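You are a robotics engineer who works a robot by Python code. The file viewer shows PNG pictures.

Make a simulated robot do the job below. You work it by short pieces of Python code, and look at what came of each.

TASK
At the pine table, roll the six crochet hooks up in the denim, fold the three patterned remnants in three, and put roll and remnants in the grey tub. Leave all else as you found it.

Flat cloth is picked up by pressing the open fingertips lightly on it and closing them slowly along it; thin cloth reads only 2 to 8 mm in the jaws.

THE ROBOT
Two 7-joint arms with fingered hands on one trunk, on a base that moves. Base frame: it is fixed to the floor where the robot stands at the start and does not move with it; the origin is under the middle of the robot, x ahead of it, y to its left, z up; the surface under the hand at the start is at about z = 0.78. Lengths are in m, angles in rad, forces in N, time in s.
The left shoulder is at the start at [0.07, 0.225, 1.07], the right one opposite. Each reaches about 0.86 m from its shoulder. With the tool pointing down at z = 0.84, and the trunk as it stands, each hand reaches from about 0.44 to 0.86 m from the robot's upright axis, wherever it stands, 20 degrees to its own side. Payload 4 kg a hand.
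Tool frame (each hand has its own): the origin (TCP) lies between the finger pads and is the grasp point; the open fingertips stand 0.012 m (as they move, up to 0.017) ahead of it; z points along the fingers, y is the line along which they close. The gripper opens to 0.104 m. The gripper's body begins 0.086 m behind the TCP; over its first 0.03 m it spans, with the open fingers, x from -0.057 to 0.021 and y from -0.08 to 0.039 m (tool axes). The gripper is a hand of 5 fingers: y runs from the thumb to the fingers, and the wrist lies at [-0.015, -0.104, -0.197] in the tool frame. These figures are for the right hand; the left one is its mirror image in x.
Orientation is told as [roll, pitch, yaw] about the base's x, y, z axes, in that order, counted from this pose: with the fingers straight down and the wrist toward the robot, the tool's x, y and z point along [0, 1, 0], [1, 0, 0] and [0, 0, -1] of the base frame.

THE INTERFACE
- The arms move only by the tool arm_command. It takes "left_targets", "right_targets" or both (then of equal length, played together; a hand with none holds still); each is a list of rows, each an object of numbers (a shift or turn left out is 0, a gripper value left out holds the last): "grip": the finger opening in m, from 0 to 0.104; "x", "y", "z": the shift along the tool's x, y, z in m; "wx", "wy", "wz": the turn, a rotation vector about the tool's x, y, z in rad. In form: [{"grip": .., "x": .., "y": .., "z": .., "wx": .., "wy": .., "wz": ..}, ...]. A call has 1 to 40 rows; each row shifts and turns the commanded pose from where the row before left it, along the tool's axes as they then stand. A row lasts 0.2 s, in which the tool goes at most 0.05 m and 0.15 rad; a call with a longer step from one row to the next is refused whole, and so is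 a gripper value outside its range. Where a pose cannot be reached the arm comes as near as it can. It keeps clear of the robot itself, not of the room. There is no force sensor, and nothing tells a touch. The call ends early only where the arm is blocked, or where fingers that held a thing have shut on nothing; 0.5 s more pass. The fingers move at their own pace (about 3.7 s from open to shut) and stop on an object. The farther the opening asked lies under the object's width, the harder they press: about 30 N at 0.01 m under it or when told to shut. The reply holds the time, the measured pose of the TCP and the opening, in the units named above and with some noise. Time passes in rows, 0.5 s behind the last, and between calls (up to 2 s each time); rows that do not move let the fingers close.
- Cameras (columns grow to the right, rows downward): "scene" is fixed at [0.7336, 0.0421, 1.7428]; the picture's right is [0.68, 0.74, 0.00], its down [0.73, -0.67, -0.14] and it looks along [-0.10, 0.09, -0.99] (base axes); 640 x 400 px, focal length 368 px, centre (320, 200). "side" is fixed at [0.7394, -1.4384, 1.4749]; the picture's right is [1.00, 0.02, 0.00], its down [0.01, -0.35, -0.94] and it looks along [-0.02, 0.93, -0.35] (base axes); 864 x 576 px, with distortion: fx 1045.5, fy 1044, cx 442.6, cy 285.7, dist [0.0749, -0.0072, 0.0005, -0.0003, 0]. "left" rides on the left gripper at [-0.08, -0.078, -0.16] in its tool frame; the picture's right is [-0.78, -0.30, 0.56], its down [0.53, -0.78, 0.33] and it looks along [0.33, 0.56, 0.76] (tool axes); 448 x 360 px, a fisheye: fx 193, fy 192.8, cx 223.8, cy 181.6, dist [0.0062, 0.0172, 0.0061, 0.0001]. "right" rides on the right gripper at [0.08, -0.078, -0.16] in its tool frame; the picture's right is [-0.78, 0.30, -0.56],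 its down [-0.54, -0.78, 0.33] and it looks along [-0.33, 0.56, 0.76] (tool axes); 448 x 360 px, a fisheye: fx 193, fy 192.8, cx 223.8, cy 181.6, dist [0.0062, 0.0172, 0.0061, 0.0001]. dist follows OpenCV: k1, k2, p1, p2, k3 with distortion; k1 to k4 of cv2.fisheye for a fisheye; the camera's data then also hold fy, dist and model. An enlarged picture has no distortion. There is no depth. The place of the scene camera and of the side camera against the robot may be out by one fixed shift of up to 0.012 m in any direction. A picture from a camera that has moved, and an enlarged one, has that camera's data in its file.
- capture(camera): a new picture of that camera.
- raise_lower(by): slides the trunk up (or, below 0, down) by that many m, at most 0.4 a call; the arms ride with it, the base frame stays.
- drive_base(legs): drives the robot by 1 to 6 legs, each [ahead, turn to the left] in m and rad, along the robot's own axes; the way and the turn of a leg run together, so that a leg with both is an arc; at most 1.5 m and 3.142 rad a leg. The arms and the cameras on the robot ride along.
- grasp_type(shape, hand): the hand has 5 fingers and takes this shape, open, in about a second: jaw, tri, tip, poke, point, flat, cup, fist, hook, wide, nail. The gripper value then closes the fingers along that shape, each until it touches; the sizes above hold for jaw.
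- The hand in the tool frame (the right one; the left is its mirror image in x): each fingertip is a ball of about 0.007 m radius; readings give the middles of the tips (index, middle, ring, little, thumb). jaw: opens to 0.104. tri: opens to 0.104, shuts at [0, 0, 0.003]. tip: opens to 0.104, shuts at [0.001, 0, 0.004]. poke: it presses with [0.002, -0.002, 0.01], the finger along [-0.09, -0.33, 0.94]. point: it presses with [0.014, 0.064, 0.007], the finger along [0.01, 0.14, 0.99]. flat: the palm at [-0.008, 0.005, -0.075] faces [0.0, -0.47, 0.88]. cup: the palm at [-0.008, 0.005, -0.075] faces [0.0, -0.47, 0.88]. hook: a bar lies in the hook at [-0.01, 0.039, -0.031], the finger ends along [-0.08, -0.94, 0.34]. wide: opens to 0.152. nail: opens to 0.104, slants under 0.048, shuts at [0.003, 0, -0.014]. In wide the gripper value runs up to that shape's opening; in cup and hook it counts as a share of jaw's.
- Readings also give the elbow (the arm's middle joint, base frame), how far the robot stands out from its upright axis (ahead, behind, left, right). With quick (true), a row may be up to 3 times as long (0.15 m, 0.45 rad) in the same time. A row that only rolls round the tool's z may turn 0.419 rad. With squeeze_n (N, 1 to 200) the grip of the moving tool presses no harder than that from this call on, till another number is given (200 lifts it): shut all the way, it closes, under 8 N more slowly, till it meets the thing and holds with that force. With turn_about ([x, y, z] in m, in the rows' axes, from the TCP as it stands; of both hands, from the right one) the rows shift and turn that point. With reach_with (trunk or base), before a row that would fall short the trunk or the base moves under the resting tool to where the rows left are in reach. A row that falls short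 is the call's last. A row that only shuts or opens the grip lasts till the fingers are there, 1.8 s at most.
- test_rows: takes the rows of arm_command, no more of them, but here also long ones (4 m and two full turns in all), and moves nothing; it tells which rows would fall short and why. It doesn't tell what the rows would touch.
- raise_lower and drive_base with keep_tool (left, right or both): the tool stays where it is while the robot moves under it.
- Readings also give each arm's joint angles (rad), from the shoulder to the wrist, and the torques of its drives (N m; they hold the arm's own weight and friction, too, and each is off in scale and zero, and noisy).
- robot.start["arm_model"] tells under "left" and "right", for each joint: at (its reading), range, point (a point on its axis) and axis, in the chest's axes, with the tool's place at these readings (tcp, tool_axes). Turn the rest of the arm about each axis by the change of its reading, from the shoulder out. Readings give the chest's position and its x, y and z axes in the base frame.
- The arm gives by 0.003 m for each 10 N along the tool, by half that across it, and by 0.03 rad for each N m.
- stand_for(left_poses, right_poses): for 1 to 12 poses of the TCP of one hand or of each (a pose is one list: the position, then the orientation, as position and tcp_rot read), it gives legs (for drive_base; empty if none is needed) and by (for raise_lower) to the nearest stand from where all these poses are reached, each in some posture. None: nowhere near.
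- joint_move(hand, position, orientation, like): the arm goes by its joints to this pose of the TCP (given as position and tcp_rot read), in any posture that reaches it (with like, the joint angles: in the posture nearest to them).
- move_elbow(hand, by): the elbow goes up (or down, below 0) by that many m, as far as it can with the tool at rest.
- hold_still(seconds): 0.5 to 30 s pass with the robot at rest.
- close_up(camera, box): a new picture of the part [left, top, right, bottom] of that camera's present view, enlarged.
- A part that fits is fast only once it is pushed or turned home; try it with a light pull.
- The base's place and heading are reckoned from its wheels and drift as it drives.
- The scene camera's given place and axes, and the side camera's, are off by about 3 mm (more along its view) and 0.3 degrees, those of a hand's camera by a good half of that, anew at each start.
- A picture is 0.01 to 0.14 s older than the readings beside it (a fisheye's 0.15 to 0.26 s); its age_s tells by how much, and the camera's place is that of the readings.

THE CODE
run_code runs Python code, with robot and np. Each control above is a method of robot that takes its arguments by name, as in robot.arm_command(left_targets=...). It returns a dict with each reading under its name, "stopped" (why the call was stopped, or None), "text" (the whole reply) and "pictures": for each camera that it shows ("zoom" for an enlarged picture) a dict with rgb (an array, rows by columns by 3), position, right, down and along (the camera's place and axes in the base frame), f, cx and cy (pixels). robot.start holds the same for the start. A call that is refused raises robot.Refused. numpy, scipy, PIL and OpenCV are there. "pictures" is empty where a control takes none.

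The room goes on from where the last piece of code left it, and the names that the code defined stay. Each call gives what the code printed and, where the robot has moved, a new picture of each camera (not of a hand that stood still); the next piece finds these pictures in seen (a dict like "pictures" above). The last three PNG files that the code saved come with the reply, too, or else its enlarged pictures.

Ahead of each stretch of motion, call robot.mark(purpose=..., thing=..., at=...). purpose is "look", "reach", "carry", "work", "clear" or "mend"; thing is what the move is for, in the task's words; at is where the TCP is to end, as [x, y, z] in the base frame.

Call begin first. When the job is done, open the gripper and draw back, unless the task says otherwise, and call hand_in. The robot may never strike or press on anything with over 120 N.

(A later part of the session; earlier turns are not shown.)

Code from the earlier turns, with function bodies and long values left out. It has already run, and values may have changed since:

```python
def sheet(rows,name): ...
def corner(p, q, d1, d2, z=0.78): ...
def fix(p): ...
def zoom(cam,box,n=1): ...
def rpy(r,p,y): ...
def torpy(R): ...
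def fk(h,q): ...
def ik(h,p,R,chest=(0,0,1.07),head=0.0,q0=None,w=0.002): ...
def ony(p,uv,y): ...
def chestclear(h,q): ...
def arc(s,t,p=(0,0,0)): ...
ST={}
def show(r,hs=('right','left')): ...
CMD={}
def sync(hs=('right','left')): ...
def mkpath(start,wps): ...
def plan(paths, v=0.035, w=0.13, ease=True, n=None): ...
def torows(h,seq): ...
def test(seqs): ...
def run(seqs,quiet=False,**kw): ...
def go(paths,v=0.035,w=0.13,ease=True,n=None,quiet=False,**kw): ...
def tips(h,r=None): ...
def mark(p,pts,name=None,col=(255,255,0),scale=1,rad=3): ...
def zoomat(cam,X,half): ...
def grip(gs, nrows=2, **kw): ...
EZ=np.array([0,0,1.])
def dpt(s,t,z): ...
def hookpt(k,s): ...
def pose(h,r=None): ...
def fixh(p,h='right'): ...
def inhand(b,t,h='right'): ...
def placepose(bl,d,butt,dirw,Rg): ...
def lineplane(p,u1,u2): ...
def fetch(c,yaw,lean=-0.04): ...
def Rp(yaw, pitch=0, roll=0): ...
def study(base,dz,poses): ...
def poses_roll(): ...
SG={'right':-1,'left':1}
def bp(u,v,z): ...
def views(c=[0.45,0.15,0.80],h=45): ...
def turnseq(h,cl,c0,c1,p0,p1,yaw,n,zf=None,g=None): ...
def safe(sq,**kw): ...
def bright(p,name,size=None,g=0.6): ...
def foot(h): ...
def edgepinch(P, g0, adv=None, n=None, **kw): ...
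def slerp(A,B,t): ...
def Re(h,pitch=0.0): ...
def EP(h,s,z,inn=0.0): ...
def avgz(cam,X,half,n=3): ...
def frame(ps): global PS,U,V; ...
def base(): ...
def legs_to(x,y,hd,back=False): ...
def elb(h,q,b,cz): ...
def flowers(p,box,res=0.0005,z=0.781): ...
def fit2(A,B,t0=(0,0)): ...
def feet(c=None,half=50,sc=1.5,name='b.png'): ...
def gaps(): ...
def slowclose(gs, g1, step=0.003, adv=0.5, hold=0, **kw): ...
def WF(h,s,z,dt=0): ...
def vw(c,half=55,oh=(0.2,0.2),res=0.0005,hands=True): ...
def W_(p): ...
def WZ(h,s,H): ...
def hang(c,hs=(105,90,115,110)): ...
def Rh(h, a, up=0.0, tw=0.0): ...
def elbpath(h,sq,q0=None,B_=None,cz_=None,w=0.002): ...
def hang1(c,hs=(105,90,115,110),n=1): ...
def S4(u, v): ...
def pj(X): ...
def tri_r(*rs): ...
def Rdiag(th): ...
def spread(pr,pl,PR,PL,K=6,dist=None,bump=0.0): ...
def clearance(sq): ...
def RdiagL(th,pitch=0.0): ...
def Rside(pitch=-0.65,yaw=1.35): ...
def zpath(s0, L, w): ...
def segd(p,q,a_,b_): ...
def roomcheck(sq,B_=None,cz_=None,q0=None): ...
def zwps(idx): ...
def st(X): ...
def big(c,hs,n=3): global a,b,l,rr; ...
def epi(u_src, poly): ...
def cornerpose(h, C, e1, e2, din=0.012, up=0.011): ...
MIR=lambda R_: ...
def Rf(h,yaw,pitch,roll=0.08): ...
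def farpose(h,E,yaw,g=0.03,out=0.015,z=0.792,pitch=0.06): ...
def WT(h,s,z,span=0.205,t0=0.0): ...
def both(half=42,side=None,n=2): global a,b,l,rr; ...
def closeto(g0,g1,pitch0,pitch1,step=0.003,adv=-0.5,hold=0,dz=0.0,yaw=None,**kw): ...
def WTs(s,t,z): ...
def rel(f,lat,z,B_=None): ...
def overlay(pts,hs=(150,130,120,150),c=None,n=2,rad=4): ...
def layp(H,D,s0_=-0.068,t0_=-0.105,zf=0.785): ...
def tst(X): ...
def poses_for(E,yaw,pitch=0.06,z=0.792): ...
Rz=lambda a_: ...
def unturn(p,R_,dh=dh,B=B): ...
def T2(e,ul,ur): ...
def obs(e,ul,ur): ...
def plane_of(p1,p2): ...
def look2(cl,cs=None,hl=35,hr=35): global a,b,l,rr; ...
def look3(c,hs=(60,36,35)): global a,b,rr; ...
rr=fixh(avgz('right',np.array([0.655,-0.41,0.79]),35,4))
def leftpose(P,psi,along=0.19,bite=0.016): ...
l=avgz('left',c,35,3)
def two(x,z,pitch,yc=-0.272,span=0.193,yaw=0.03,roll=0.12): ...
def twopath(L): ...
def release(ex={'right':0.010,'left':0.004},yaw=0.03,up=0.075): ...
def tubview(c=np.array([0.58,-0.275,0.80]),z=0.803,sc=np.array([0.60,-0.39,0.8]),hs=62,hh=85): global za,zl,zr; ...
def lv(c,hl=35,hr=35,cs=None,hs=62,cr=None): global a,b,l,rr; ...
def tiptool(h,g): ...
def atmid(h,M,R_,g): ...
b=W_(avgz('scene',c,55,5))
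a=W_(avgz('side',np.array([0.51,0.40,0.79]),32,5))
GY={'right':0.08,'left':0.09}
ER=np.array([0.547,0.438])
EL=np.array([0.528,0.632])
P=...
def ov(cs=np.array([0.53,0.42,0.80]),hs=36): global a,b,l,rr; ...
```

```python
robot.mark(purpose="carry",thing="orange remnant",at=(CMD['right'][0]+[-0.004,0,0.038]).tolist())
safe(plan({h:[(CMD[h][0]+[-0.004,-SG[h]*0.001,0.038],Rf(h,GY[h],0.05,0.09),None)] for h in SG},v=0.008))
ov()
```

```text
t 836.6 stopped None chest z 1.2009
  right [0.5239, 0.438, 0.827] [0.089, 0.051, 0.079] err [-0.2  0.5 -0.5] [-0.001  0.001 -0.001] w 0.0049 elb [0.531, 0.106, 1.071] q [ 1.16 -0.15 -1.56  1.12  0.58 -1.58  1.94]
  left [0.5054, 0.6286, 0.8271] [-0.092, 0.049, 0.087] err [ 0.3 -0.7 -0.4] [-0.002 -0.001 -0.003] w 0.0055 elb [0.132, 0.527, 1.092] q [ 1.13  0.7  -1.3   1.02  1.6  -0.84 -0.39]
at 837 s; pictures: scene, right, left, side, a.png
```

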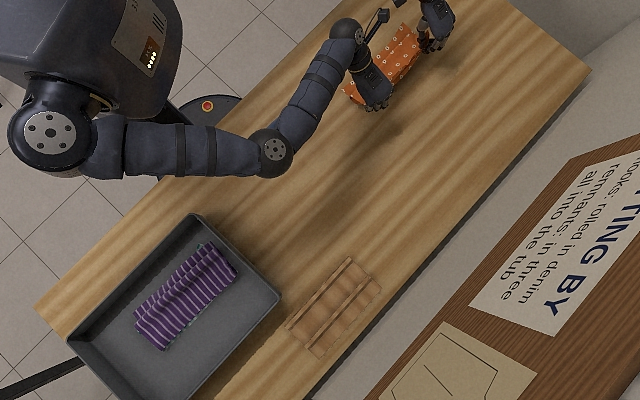

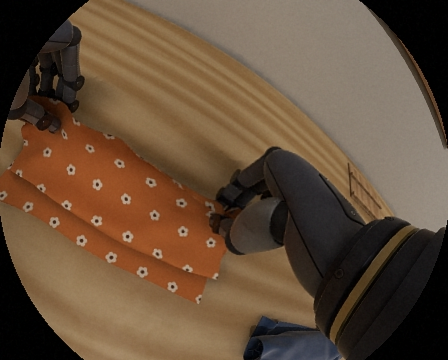

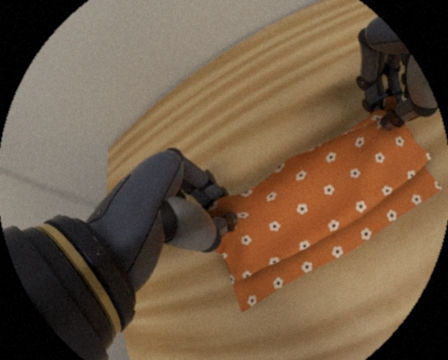

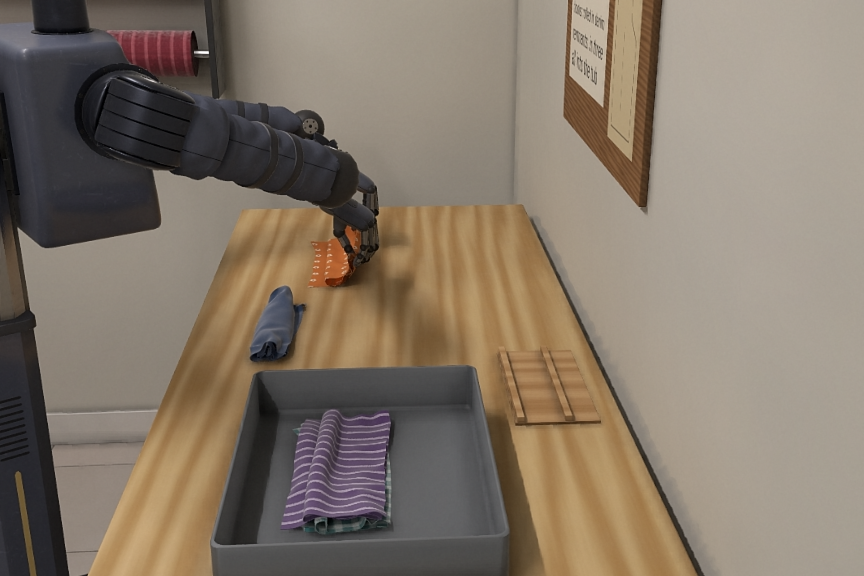

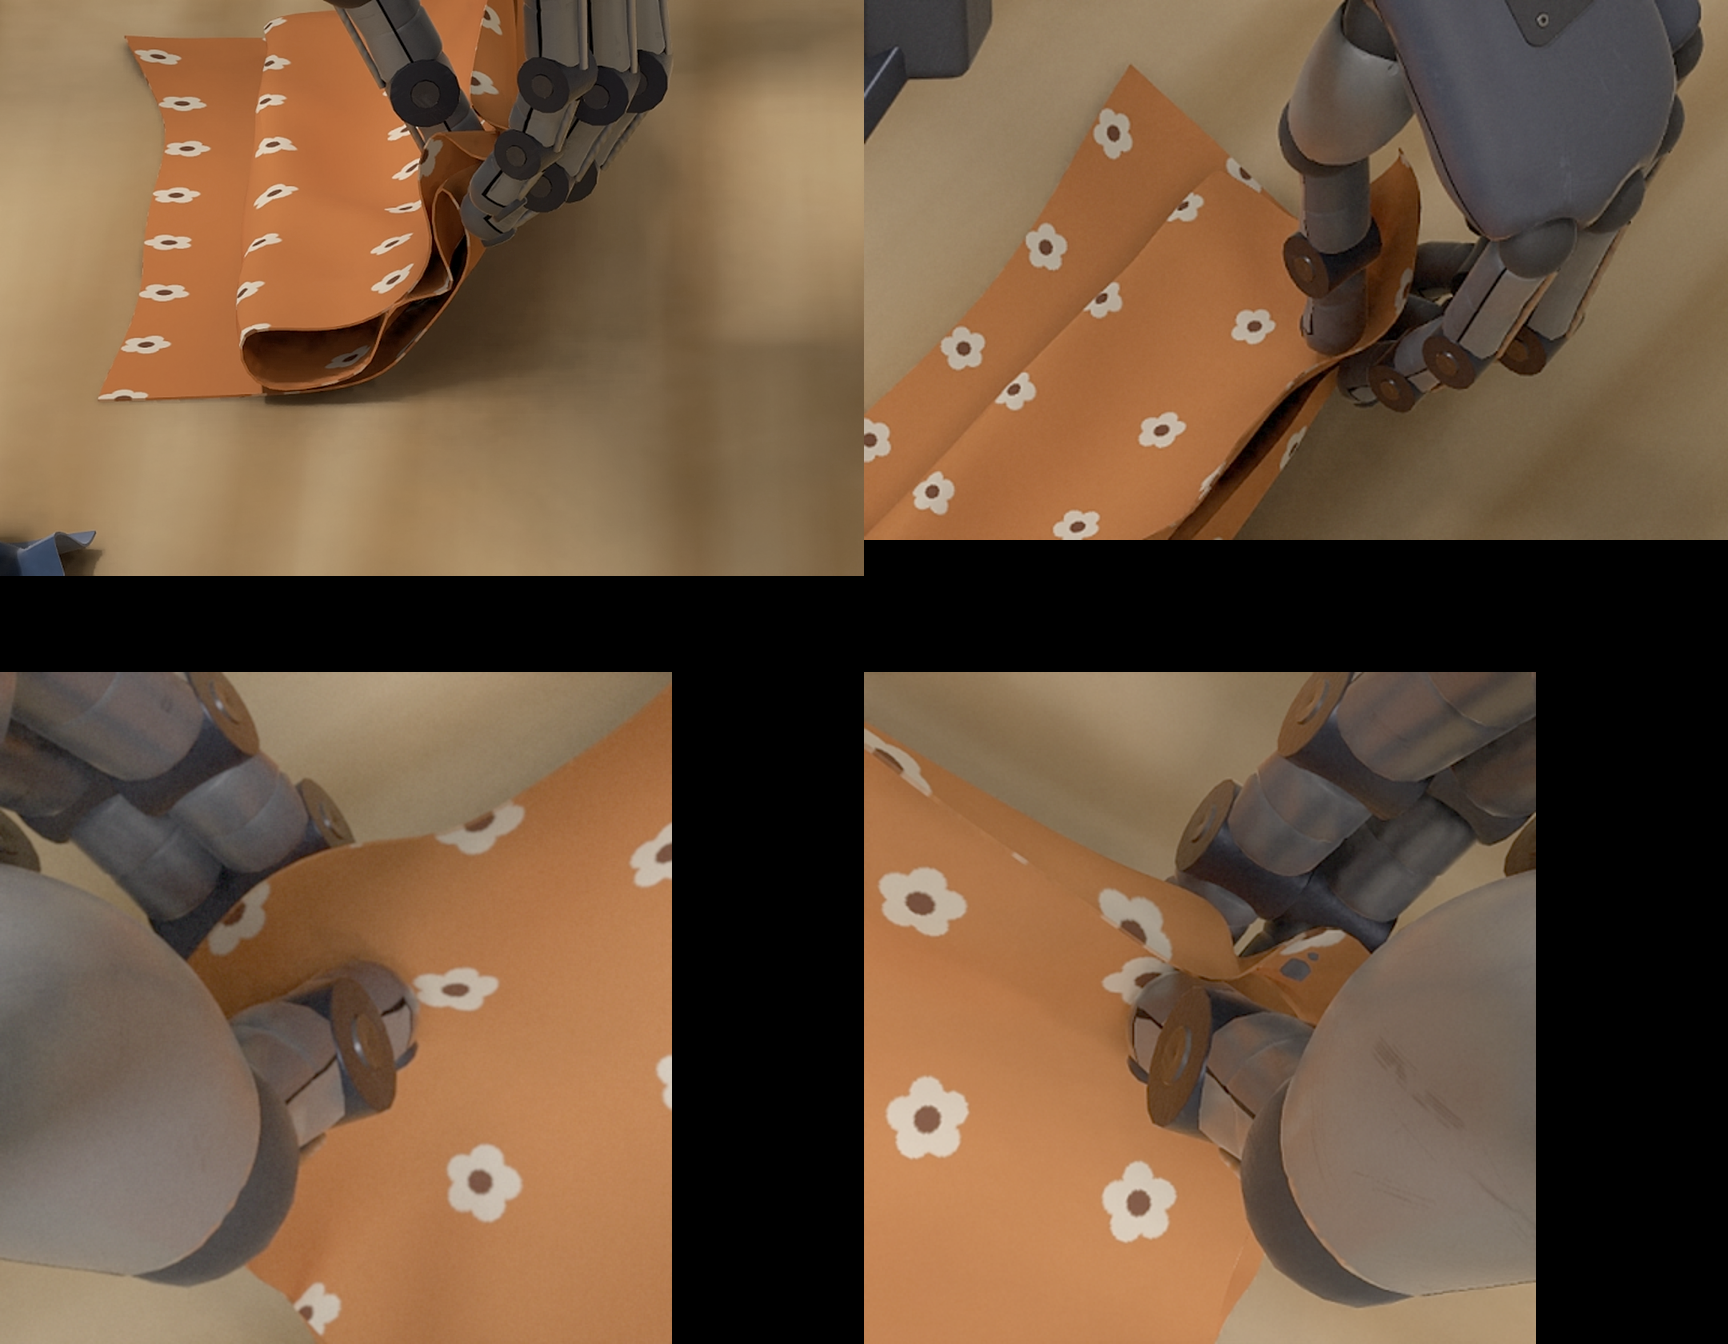

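```python
k=dict(yc=0.533,span=0.192,roll=0.12,yaw=0.095)
k2=dict(yc=0.50,span=0.192,roll=0.12,yaw=0.25)
robot.mark(purpose="carry",thing="orange remnant",at=[0.60,-0.37,0.835])
sq=plan(twopath([(0.503,0.875,0.1,k),(0.50,0.92,0.13,k),(0.51,0.985,0.15,k2)]),v=[0.013,0.016,0.022])
print(clearance(sq).min());safe(sq)
a=W_(avgz('side',np.array([0.51,0.42,0.92]),60,3));l=avgz('left',np.array([0.51,0.50,0.93]),90,3);rr=fixh(avgz('right',np.array([0.51,0.50,0.93]),90,3));b=W_(avgz('scene',np.array([0.51,0.50,0.93]),60,3))
sheet([[bright(a,None,(864,576),0.8),bright(b,None,(864,540),0.7)],[bright(l,None,(672,672),0.6),bright(rr,None,(672,672),0.6)]],'a.png')
```

```text
0.063
t 839.6 stopped None chest z 1.201
  right [0.5334, 0.4079, 0.985] [0.119, 0.15, 0.251] err [-0.4  0.9  0. ] [-0.001 -0.     0.001] w 0.0014 elb [0.6, 0.071, 1.164] q [ 1.45  0.06 -1.45  1.48  0.93 -1.68  1.81]
  left [0.486, 0.5927, 0.9838] [-0.124, 0.148, 0.248] err [-0.2 -0.3 -1.2] [-0.003 -0.003 -0.001] w 0.0052 elb [0.101, 0.549, 1.167] q [ 1.41  0.84 -1.34  1.39  1.5  -1.15  0.15]
at 841 s; pictures: scene, right, left, side, a.png
```

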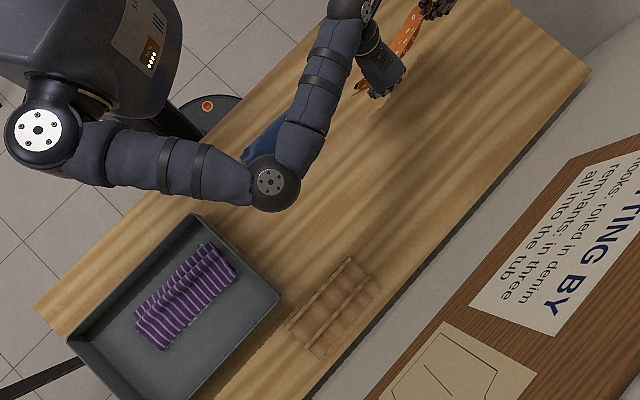

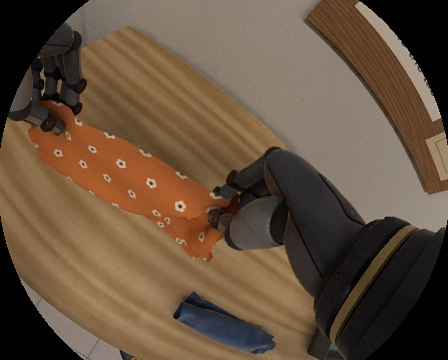

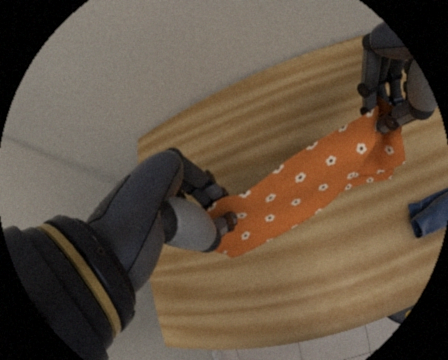

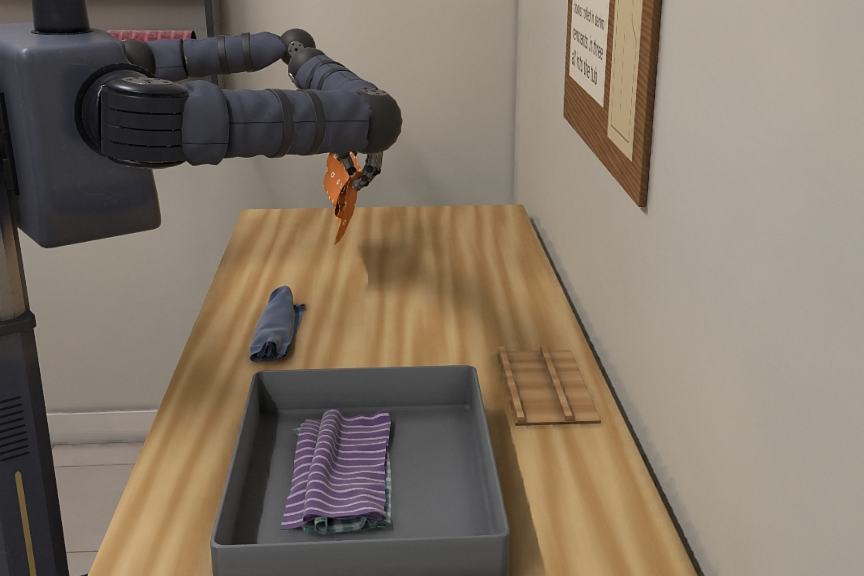

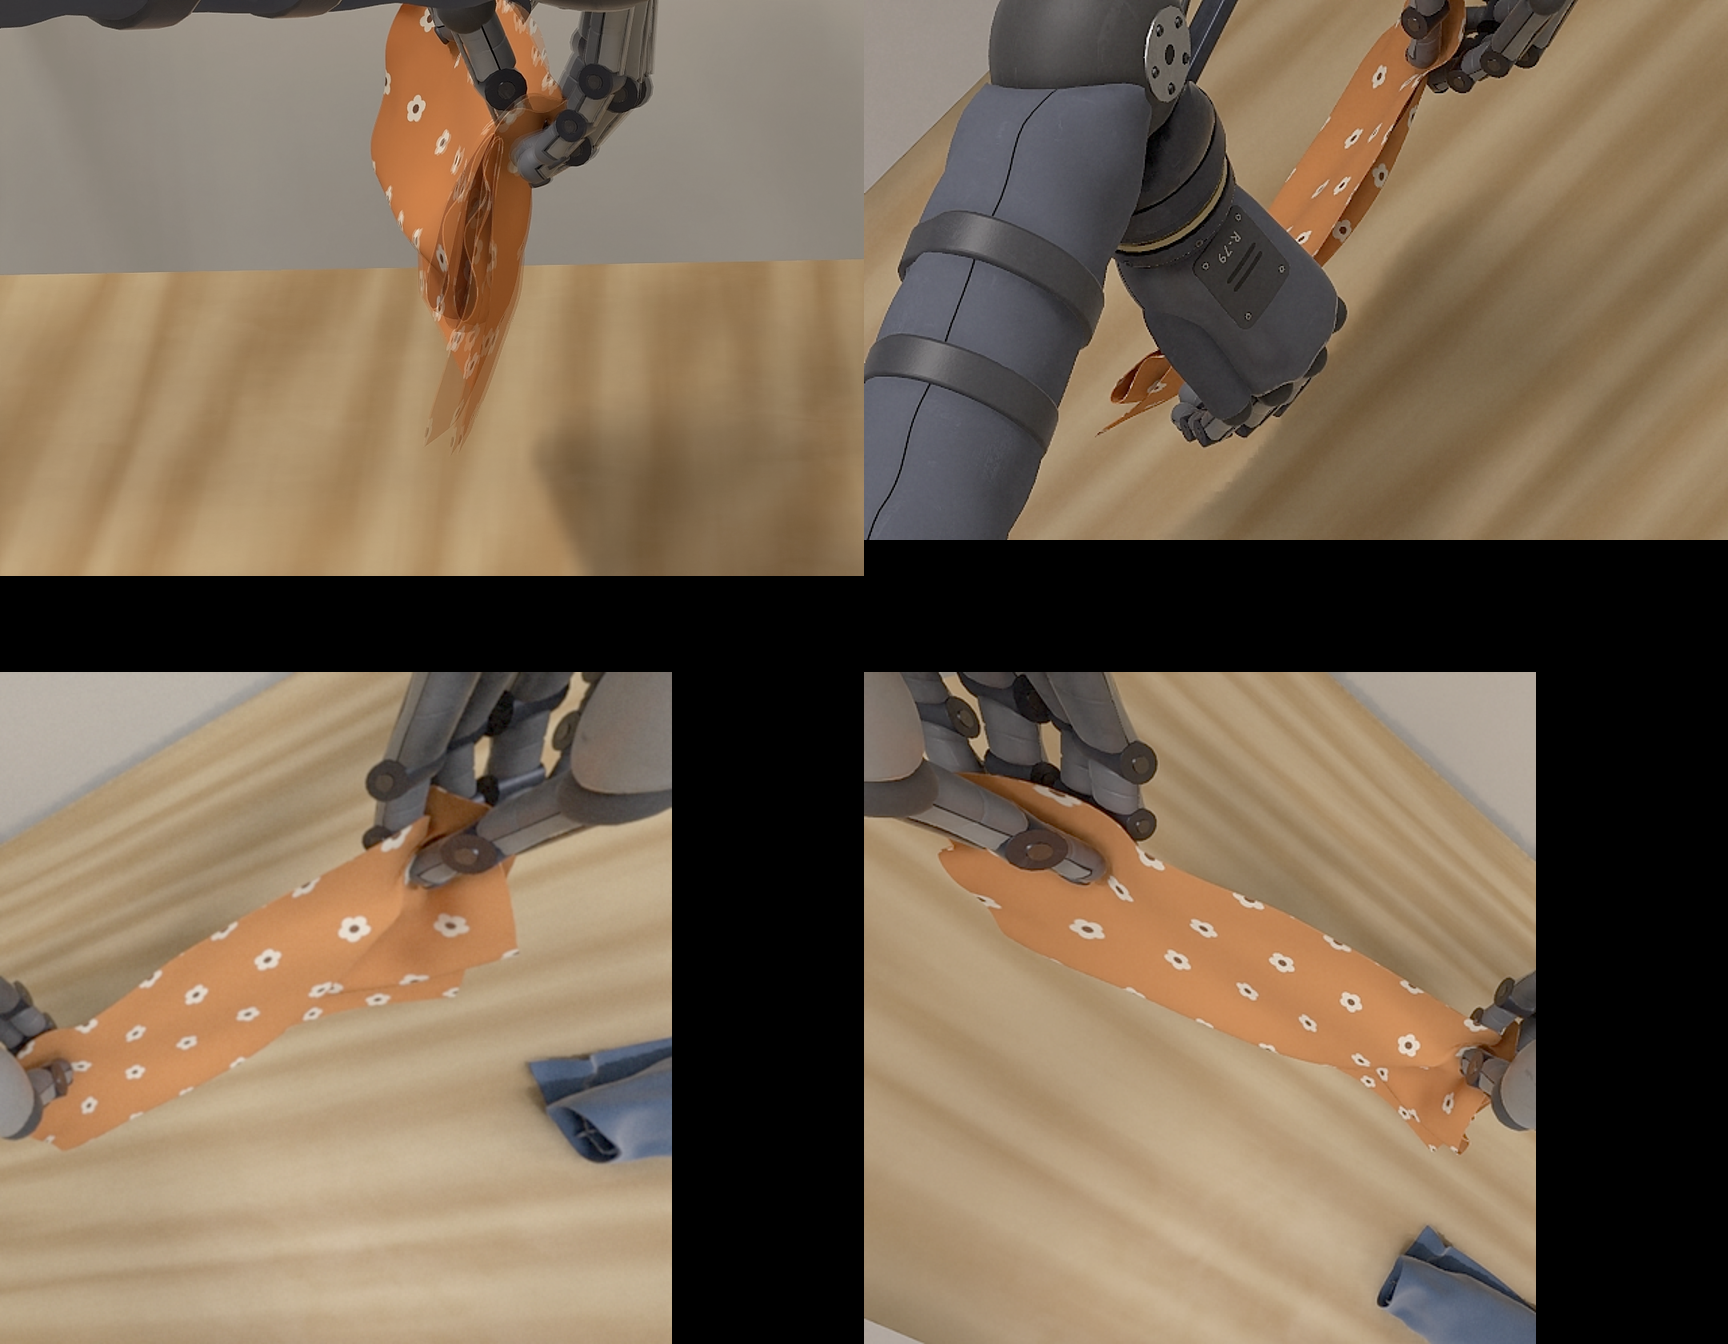

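```python
ov(cs=np.array([0.53,0.39,0.93]),hs=50)
for h in SG: print(h,ST['r'][h+'_fingertips'])
print(a['rgb'].shape,a['f'])
```

```text
right [[0.0032, 0.0118, 0.0052], [-0.0123, 0.005, 0.0015], [-0.0278, 0.0035, -0.0002], [-0.0426, 0.0046, -0.0125], [0.0003, -0.0009, -0.0001]]
left [[-0.0036, 0.0109, 0.0039], [0.0105, 0.0061, 0.0025], [0.0277, 0.0051, 0.0009], [0.0424, 0.0068, -0.0123], [-0.0011, -0.0027, 0.0002]]
(576, 864, 3) 6020.3
at 841 s; pictures: a.png
```

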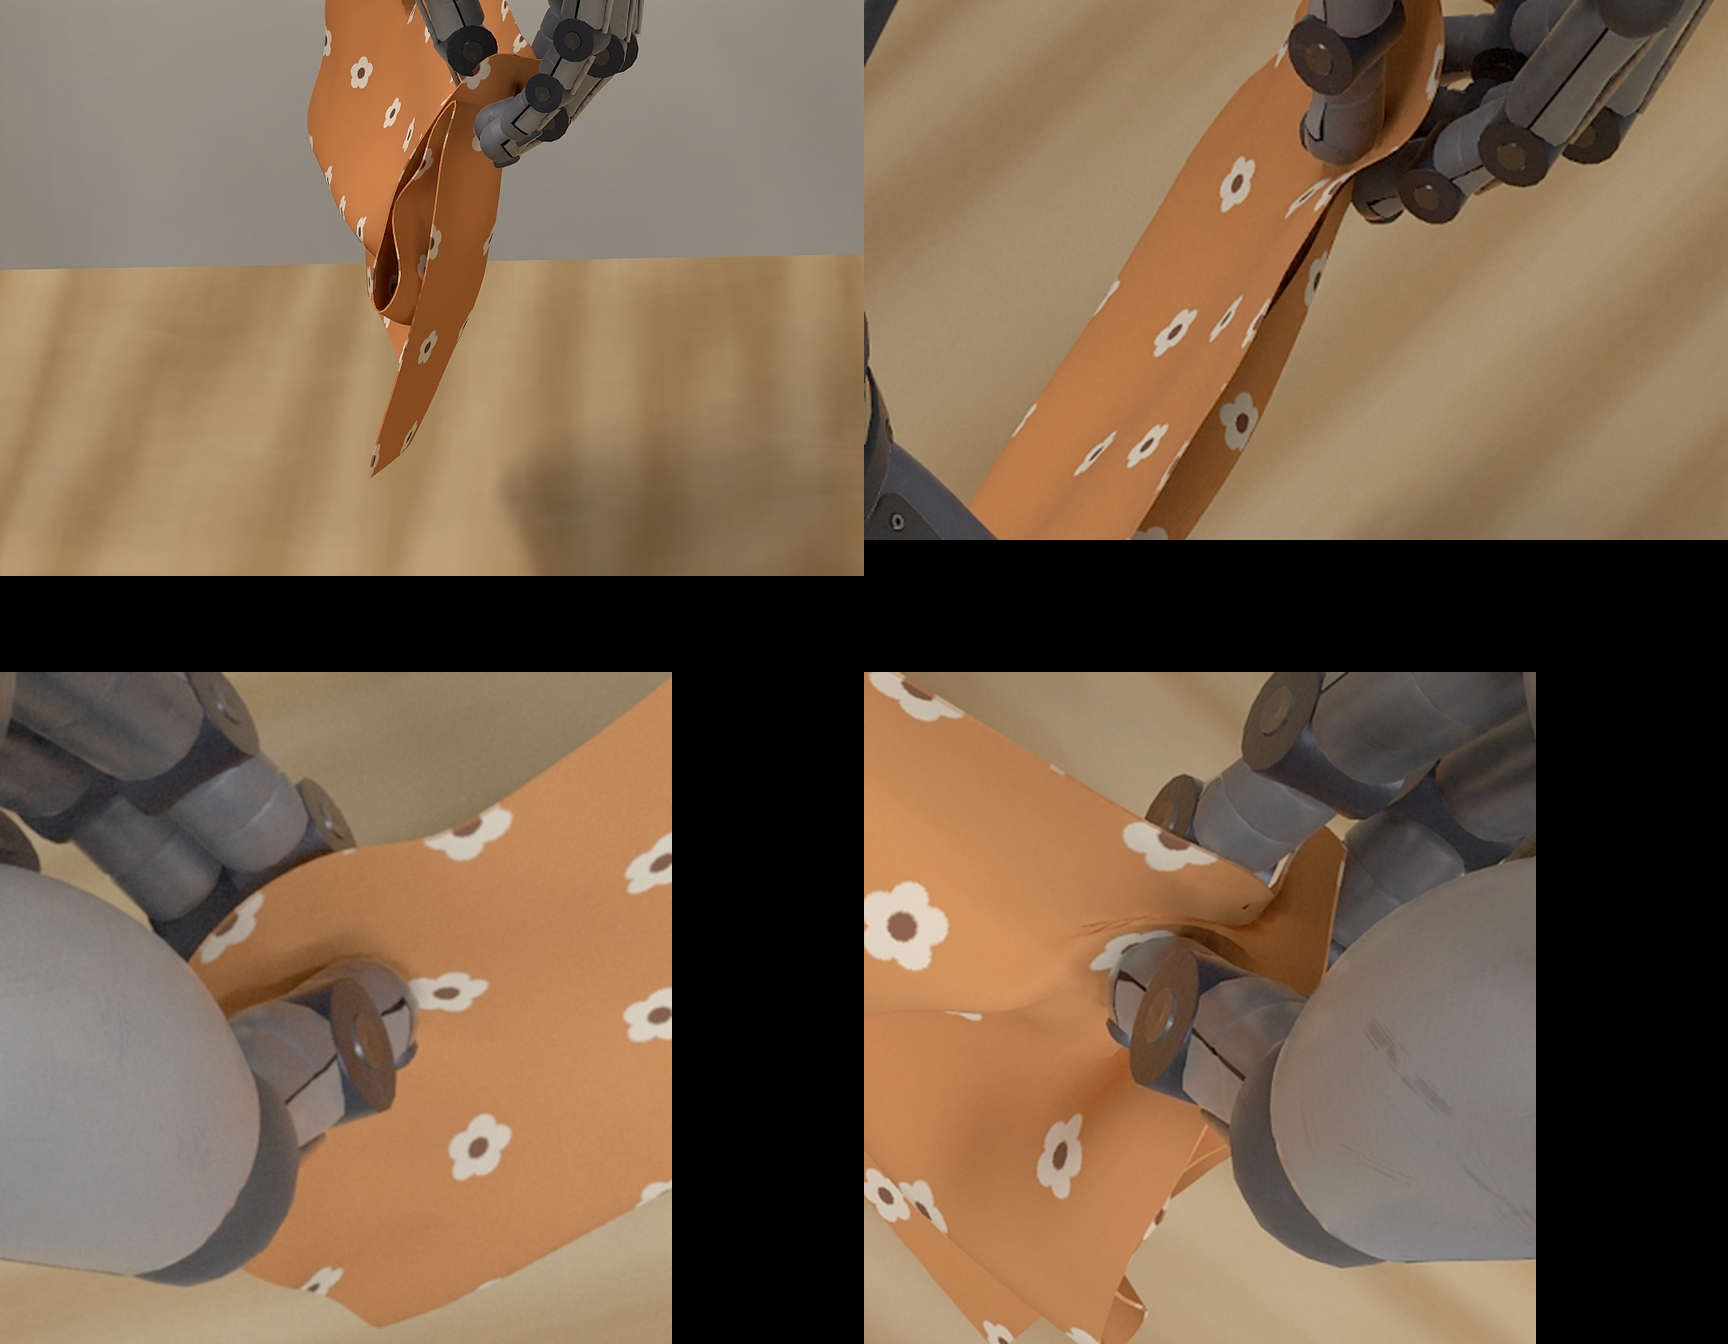

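```python
robot.mark(purpose="carry",thing="orange remnant",at=[0.62,-0.37,0.835])
r=robot.drive_base(legs=[[0.0,-0.74]]);show(r);sync()
print(base(),CMD['right'][0],CMD['left'][0],np.linalg.norm(CMD['right'][0]-CMD['left'][0]))
cc=(CMD['right'][0]+CMD['left'][0])/2-EZ*0.05
a=W_(avgz('side',cc,70,2));l=avgz('left',cc,90,2);rr=fixh(avgz('right',cc,90,2));b=W_(avgz('scene',cc,70,2))
sheet([[bright(a,None,(864,576),0.8),bright(b,None,(864,540),0.7)],[bright(l,None,(672,672),0.6),bright(rr,None,(672,672),0.6)]],'a.png')
```

```text
t 843.6 stopped None base [0.1487, 0.0021, -0.092] chest [0.1477, 0.0029, 1.201]
  right [0.7064, 0.0324, 0.9847] [0.117, 0.15, -0.506] w 0.0 q [1.45, 0.063, -1.45, 1.477, 0.93, -1.682, 1.808] elb [0.524, -0.259, 1.164]
  left [0.7991, 0.1995, 0.9838] [-0.12, 0.152, -0.51] w 0.0052 q [1.408, 0.841, -1.34, 1.386, 1.492, -1.154, 0.148] elb [0.49, 0.4309, 1.168]
[ 0.1487  0.0021 -0.092 ] [0.7064 0.0324 0.9847] [0.7991 0.1995 0.9838] 0.19109293550521433
at 844 s; pictures: scene, right, left, side, a.png
```

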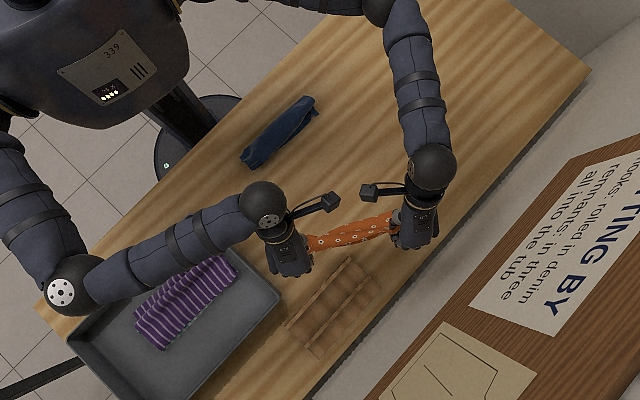

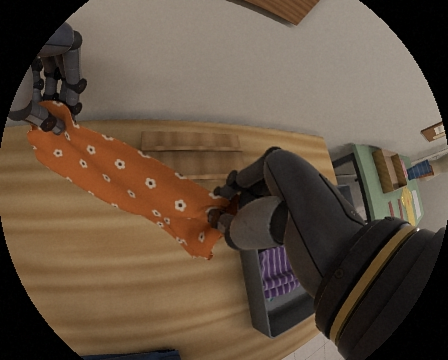

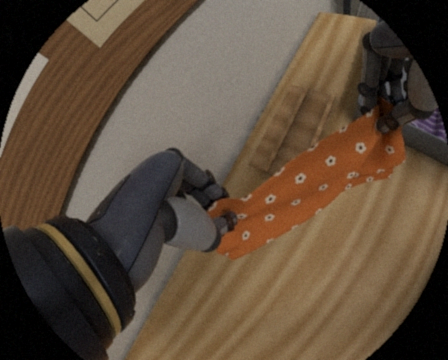

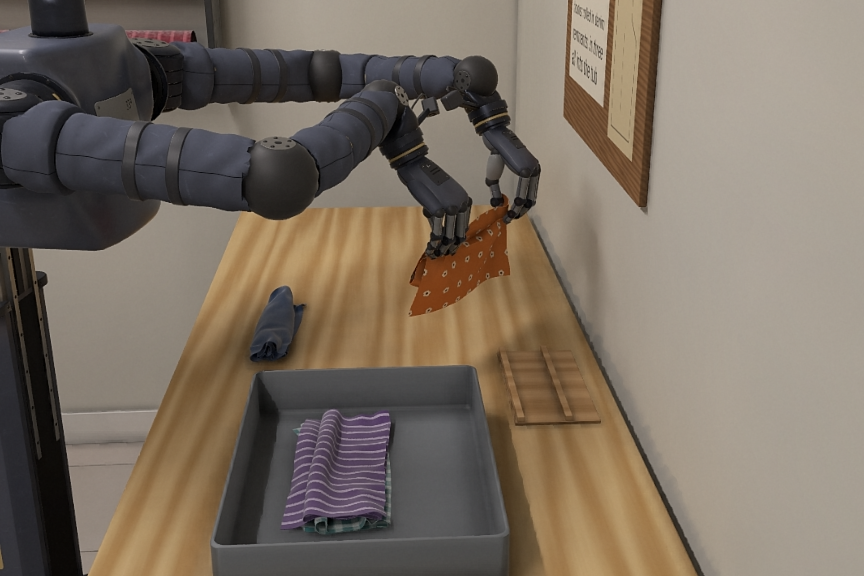

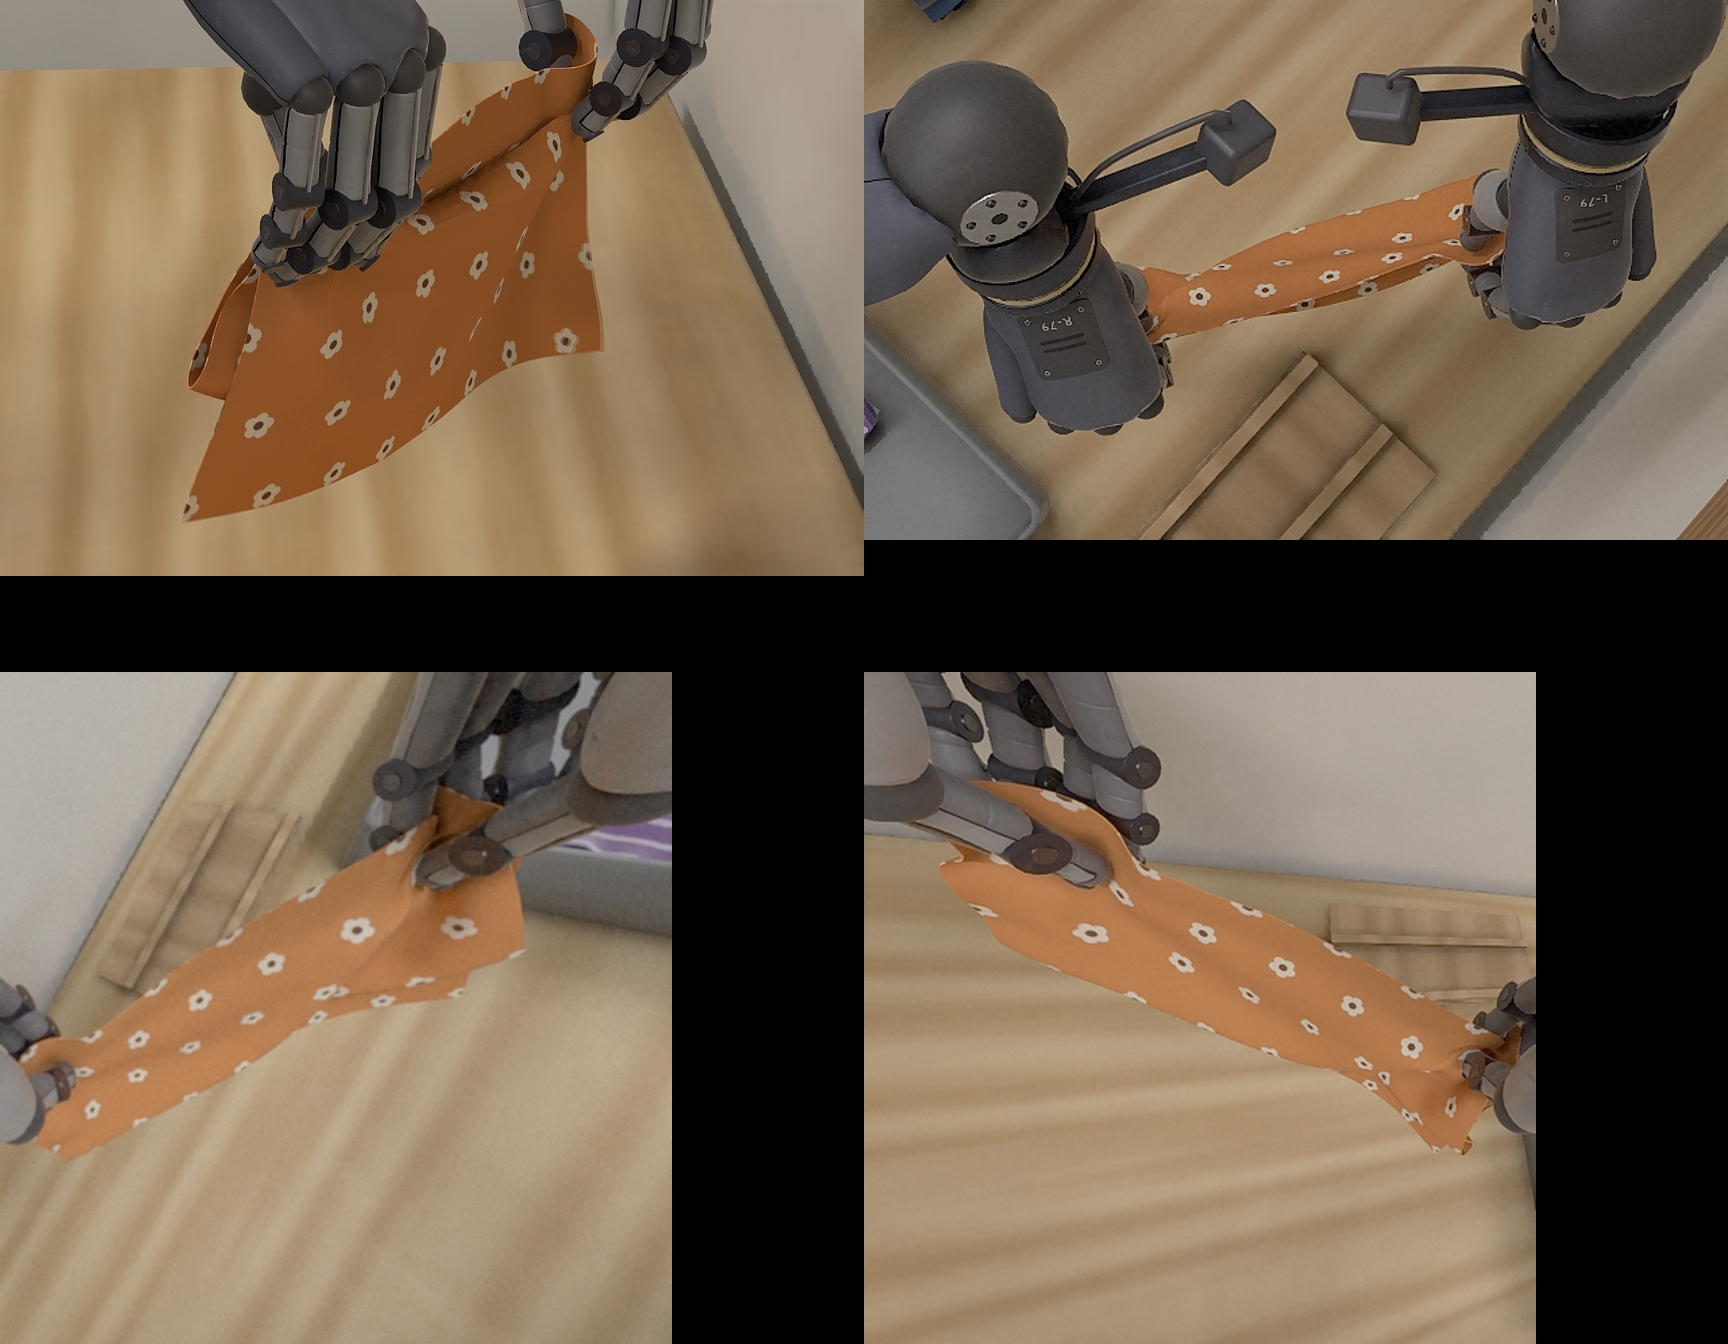

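```python
def K(yaw,yc=-0.277,span=0.191): return dict(yc=yc,span=span,roll=0.12,yaw=yaw)
L=[(0.66,0.995,0.15,K(-0.27,-0.05)),(0.545,0.995,0.15,K(-0.03,-0.215)),(0.475,0.99,0.16,K(0.08,-0.272)),(0.450,0.97,0.18,K(0.08)),(0.457,0.94,0.25,K(0.08)),(0.52,0.909,0.4,K(0.07)),(0.572,0.880,0.52,K(0.06))]
sq=plan(twopath(L),v=[0.035,0.035,0.025,0.016,0.014,0.017,0.016])
print(len(sq['right']),clearance(sq).min());roomcheck(sq);print(test(sq))
```

```text
29 0.07
right rim dist forearm/hand/cam [0.266 0.167 0.244] min z elbow/wrist/cam [1.159 1.1   1.065] ikerr 0.0 q end [ 1.27  1.18 -1.49  1.75  1.45 -1.23  0.49] elb [ 0.31 -0.54  1.16]
left rim dist forearm/hand/cam [0.25  0.135 0.245] min z elbow/wrist/cam [1.097 1.1   1.065] ikerr 0.0 q end [ 1.24 -0.01 -1.51  1.47  1.11 -1.51  1.69] elb [0.55 0.17 1.1 ]
every row is in reach
left fingertips at the last pose, as now bent (base frame): [[0.575, -0.186, 0.872], [0.57, -0.172, 0.875], [0.567, -0.155, 0.874], [0.574, -0.139, 0.883], [0.565, -0.185, 0.882]]
right fingertips at the last pose, as now bent (base frame): [[0.585, -0.364, 0.87], [0.578, -0.383, 0.875], [0.578, -0.401, 0.876], [0.586, -0.415, 0.884], [0.578, -0.37, 0.879]]
at 844 s; pictures: scene, side
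```

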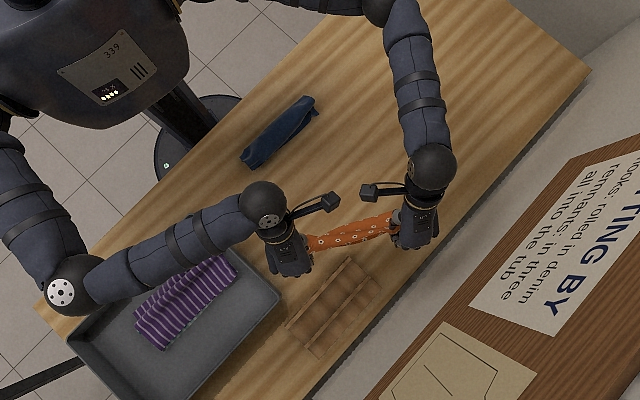

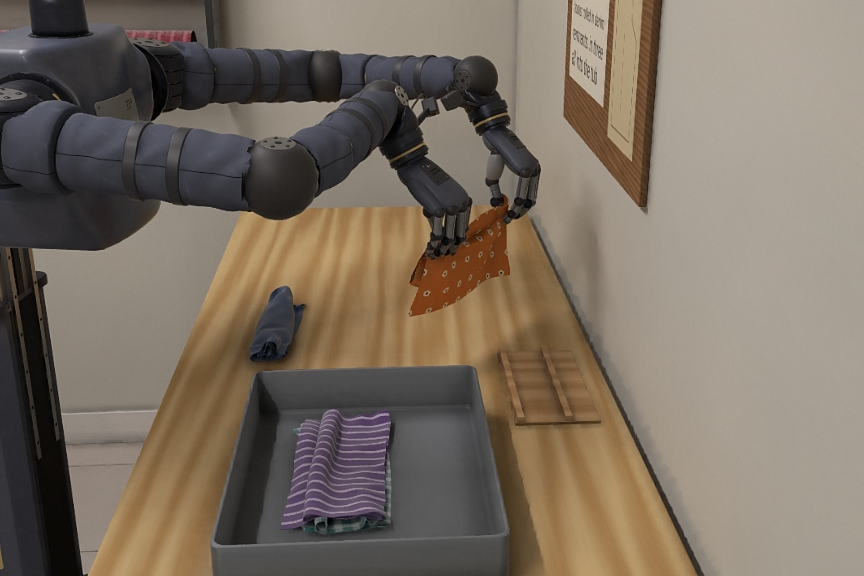

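```python
robot.mark(purpose="carry",thing="orange remnant",at=[0.63,-0.372,0.835])
run(sq)
tubview(sc=np.array([0.57,-0.39,0.83]),hs=75,hh=95)
```

```text
t 850.5 stopped None chest z 1.2016
  right [0.5776, -0.372, 0.8798] [0.117, 0.518, 0.061] err [-0.1  0.3 -0.2] [-0.002 -0.002  0.002] w 0.0 elb [0.307, -0.537, 1.156] q [ 1.24  1.18 -1.46  1.75  1.44 -1.24  0.49]
  left [0.5665, -0.1823, 0.8803] [-0.124, 0.518, 0.058] err [ 0.2 -0.6  0.3] [-0.003 -0.002 -0.   ] w 0.0052 elb [0.553, 0.167, 1.117] q [ 1.31 -0.01 -1.59  1.47  1.18 -1.44  1.72]
at 851 s; pictures: scene, right, left, side, a.png, b.png
```

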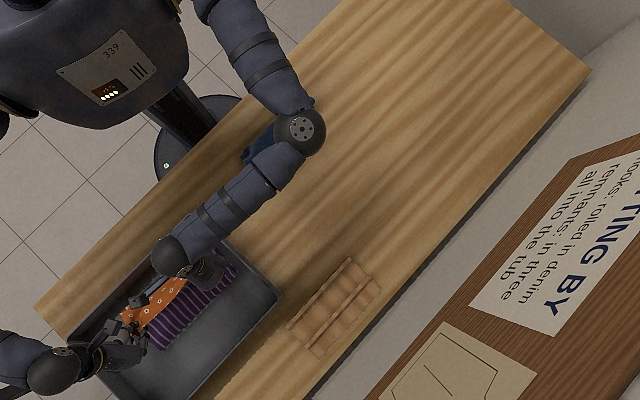

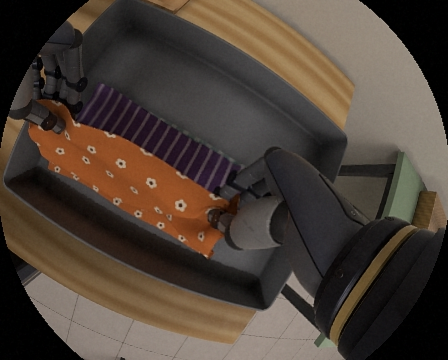

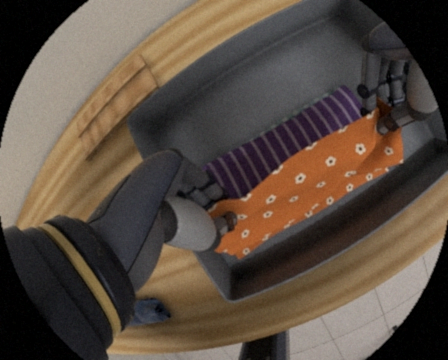

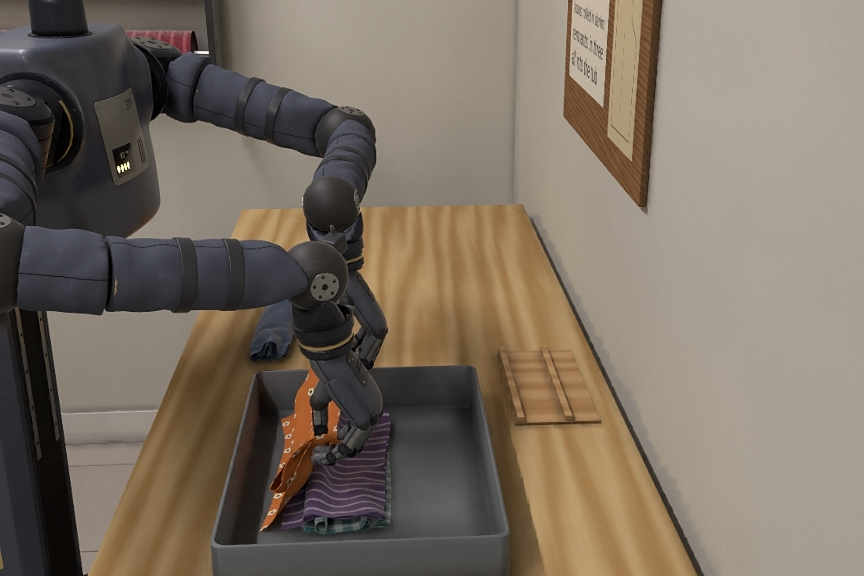

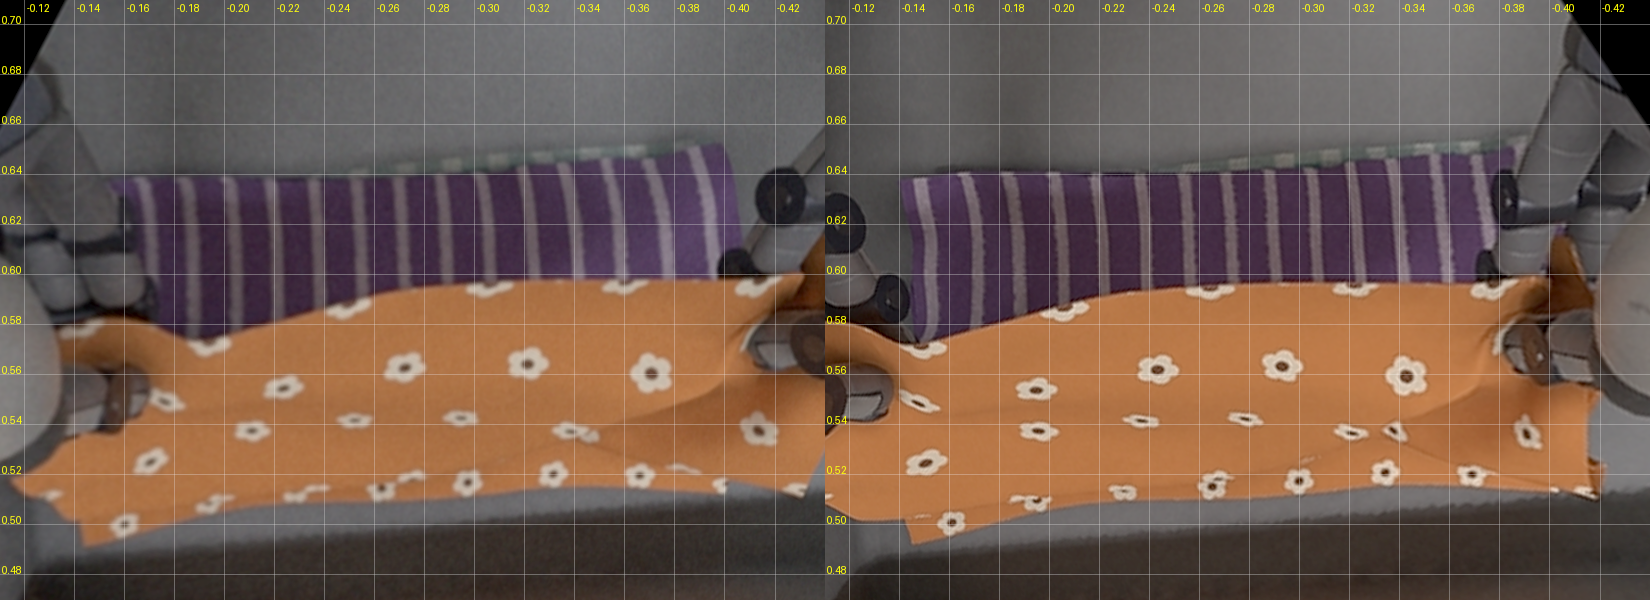

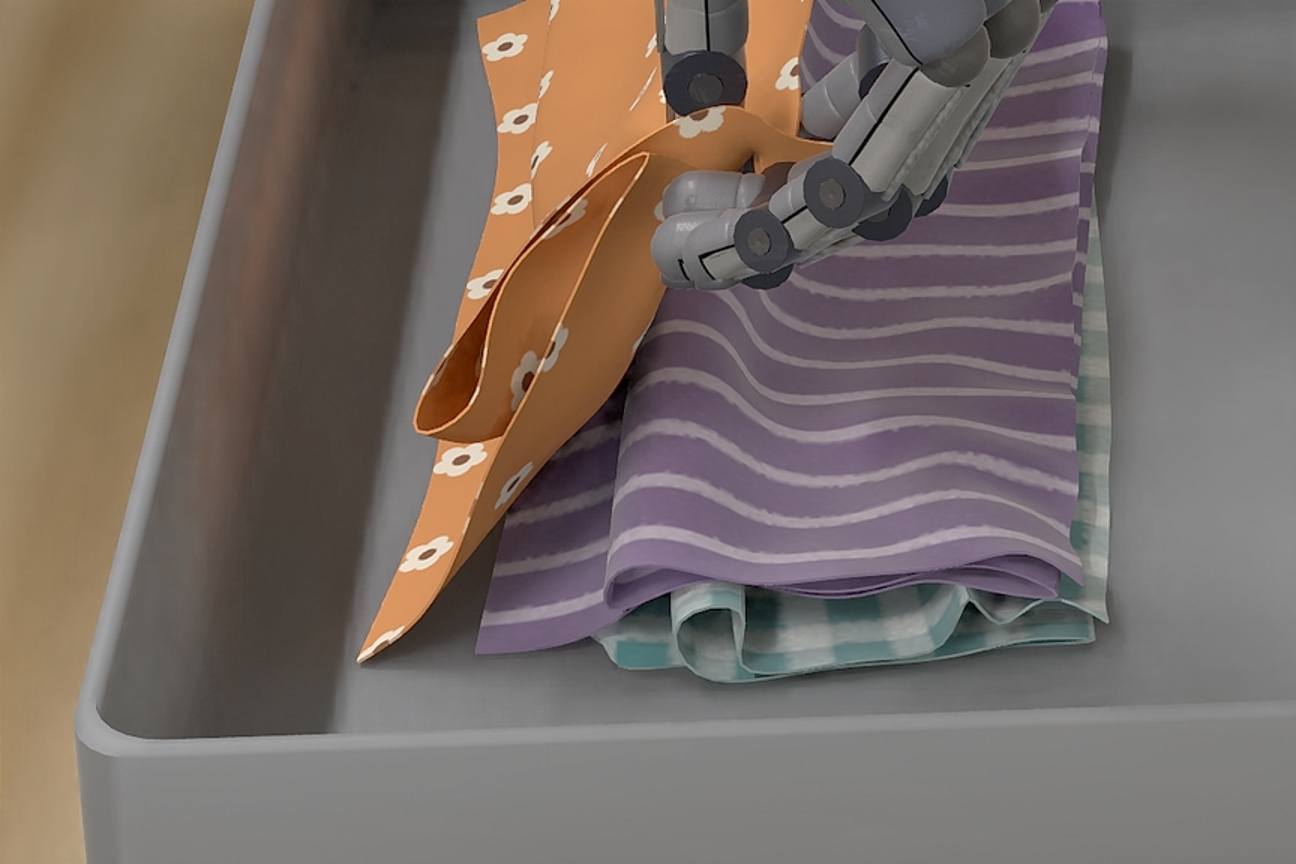

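```python
L=[(0.598,0.880,0.55,K(0.04)),(0.622,0.864,0.6,K(0.03)),(0.638,0.842,0.62,K(0.02))]
safe(plan(twopath(L),v=0.014))
tubview(sc=np.array([0.595,-0.39,0.82]),hs=70,hh=90)
```

```text
t 852.5 stopped None chest z 1.2004
  right [0.6397, -0.3727, 0.8417] [0.117, 0.618, 0.023] err [-0.2 -0.2 -0.3] [-0.002 -0.002  0.005] w 0.0 elb [0.377, -0.496, 1.129] q [ 1.22  0.92 -1.46  1.36  1.48 -1.3   0.38]
  left [0.6369, -0.182, 0.8424] [-0.117, 0.616, 0.026] err [ 0.8 -0.5  0.4] [ 0.003 -0.004  0.004] w 0.0052 elb [0.543, 0.1411, 1.104] q [ 1.27 -0.1  -1.56  1.03  1.29 -1.35  1.33]
at 853 s; pictures: scene, right, left, side, a.png, b.png
```

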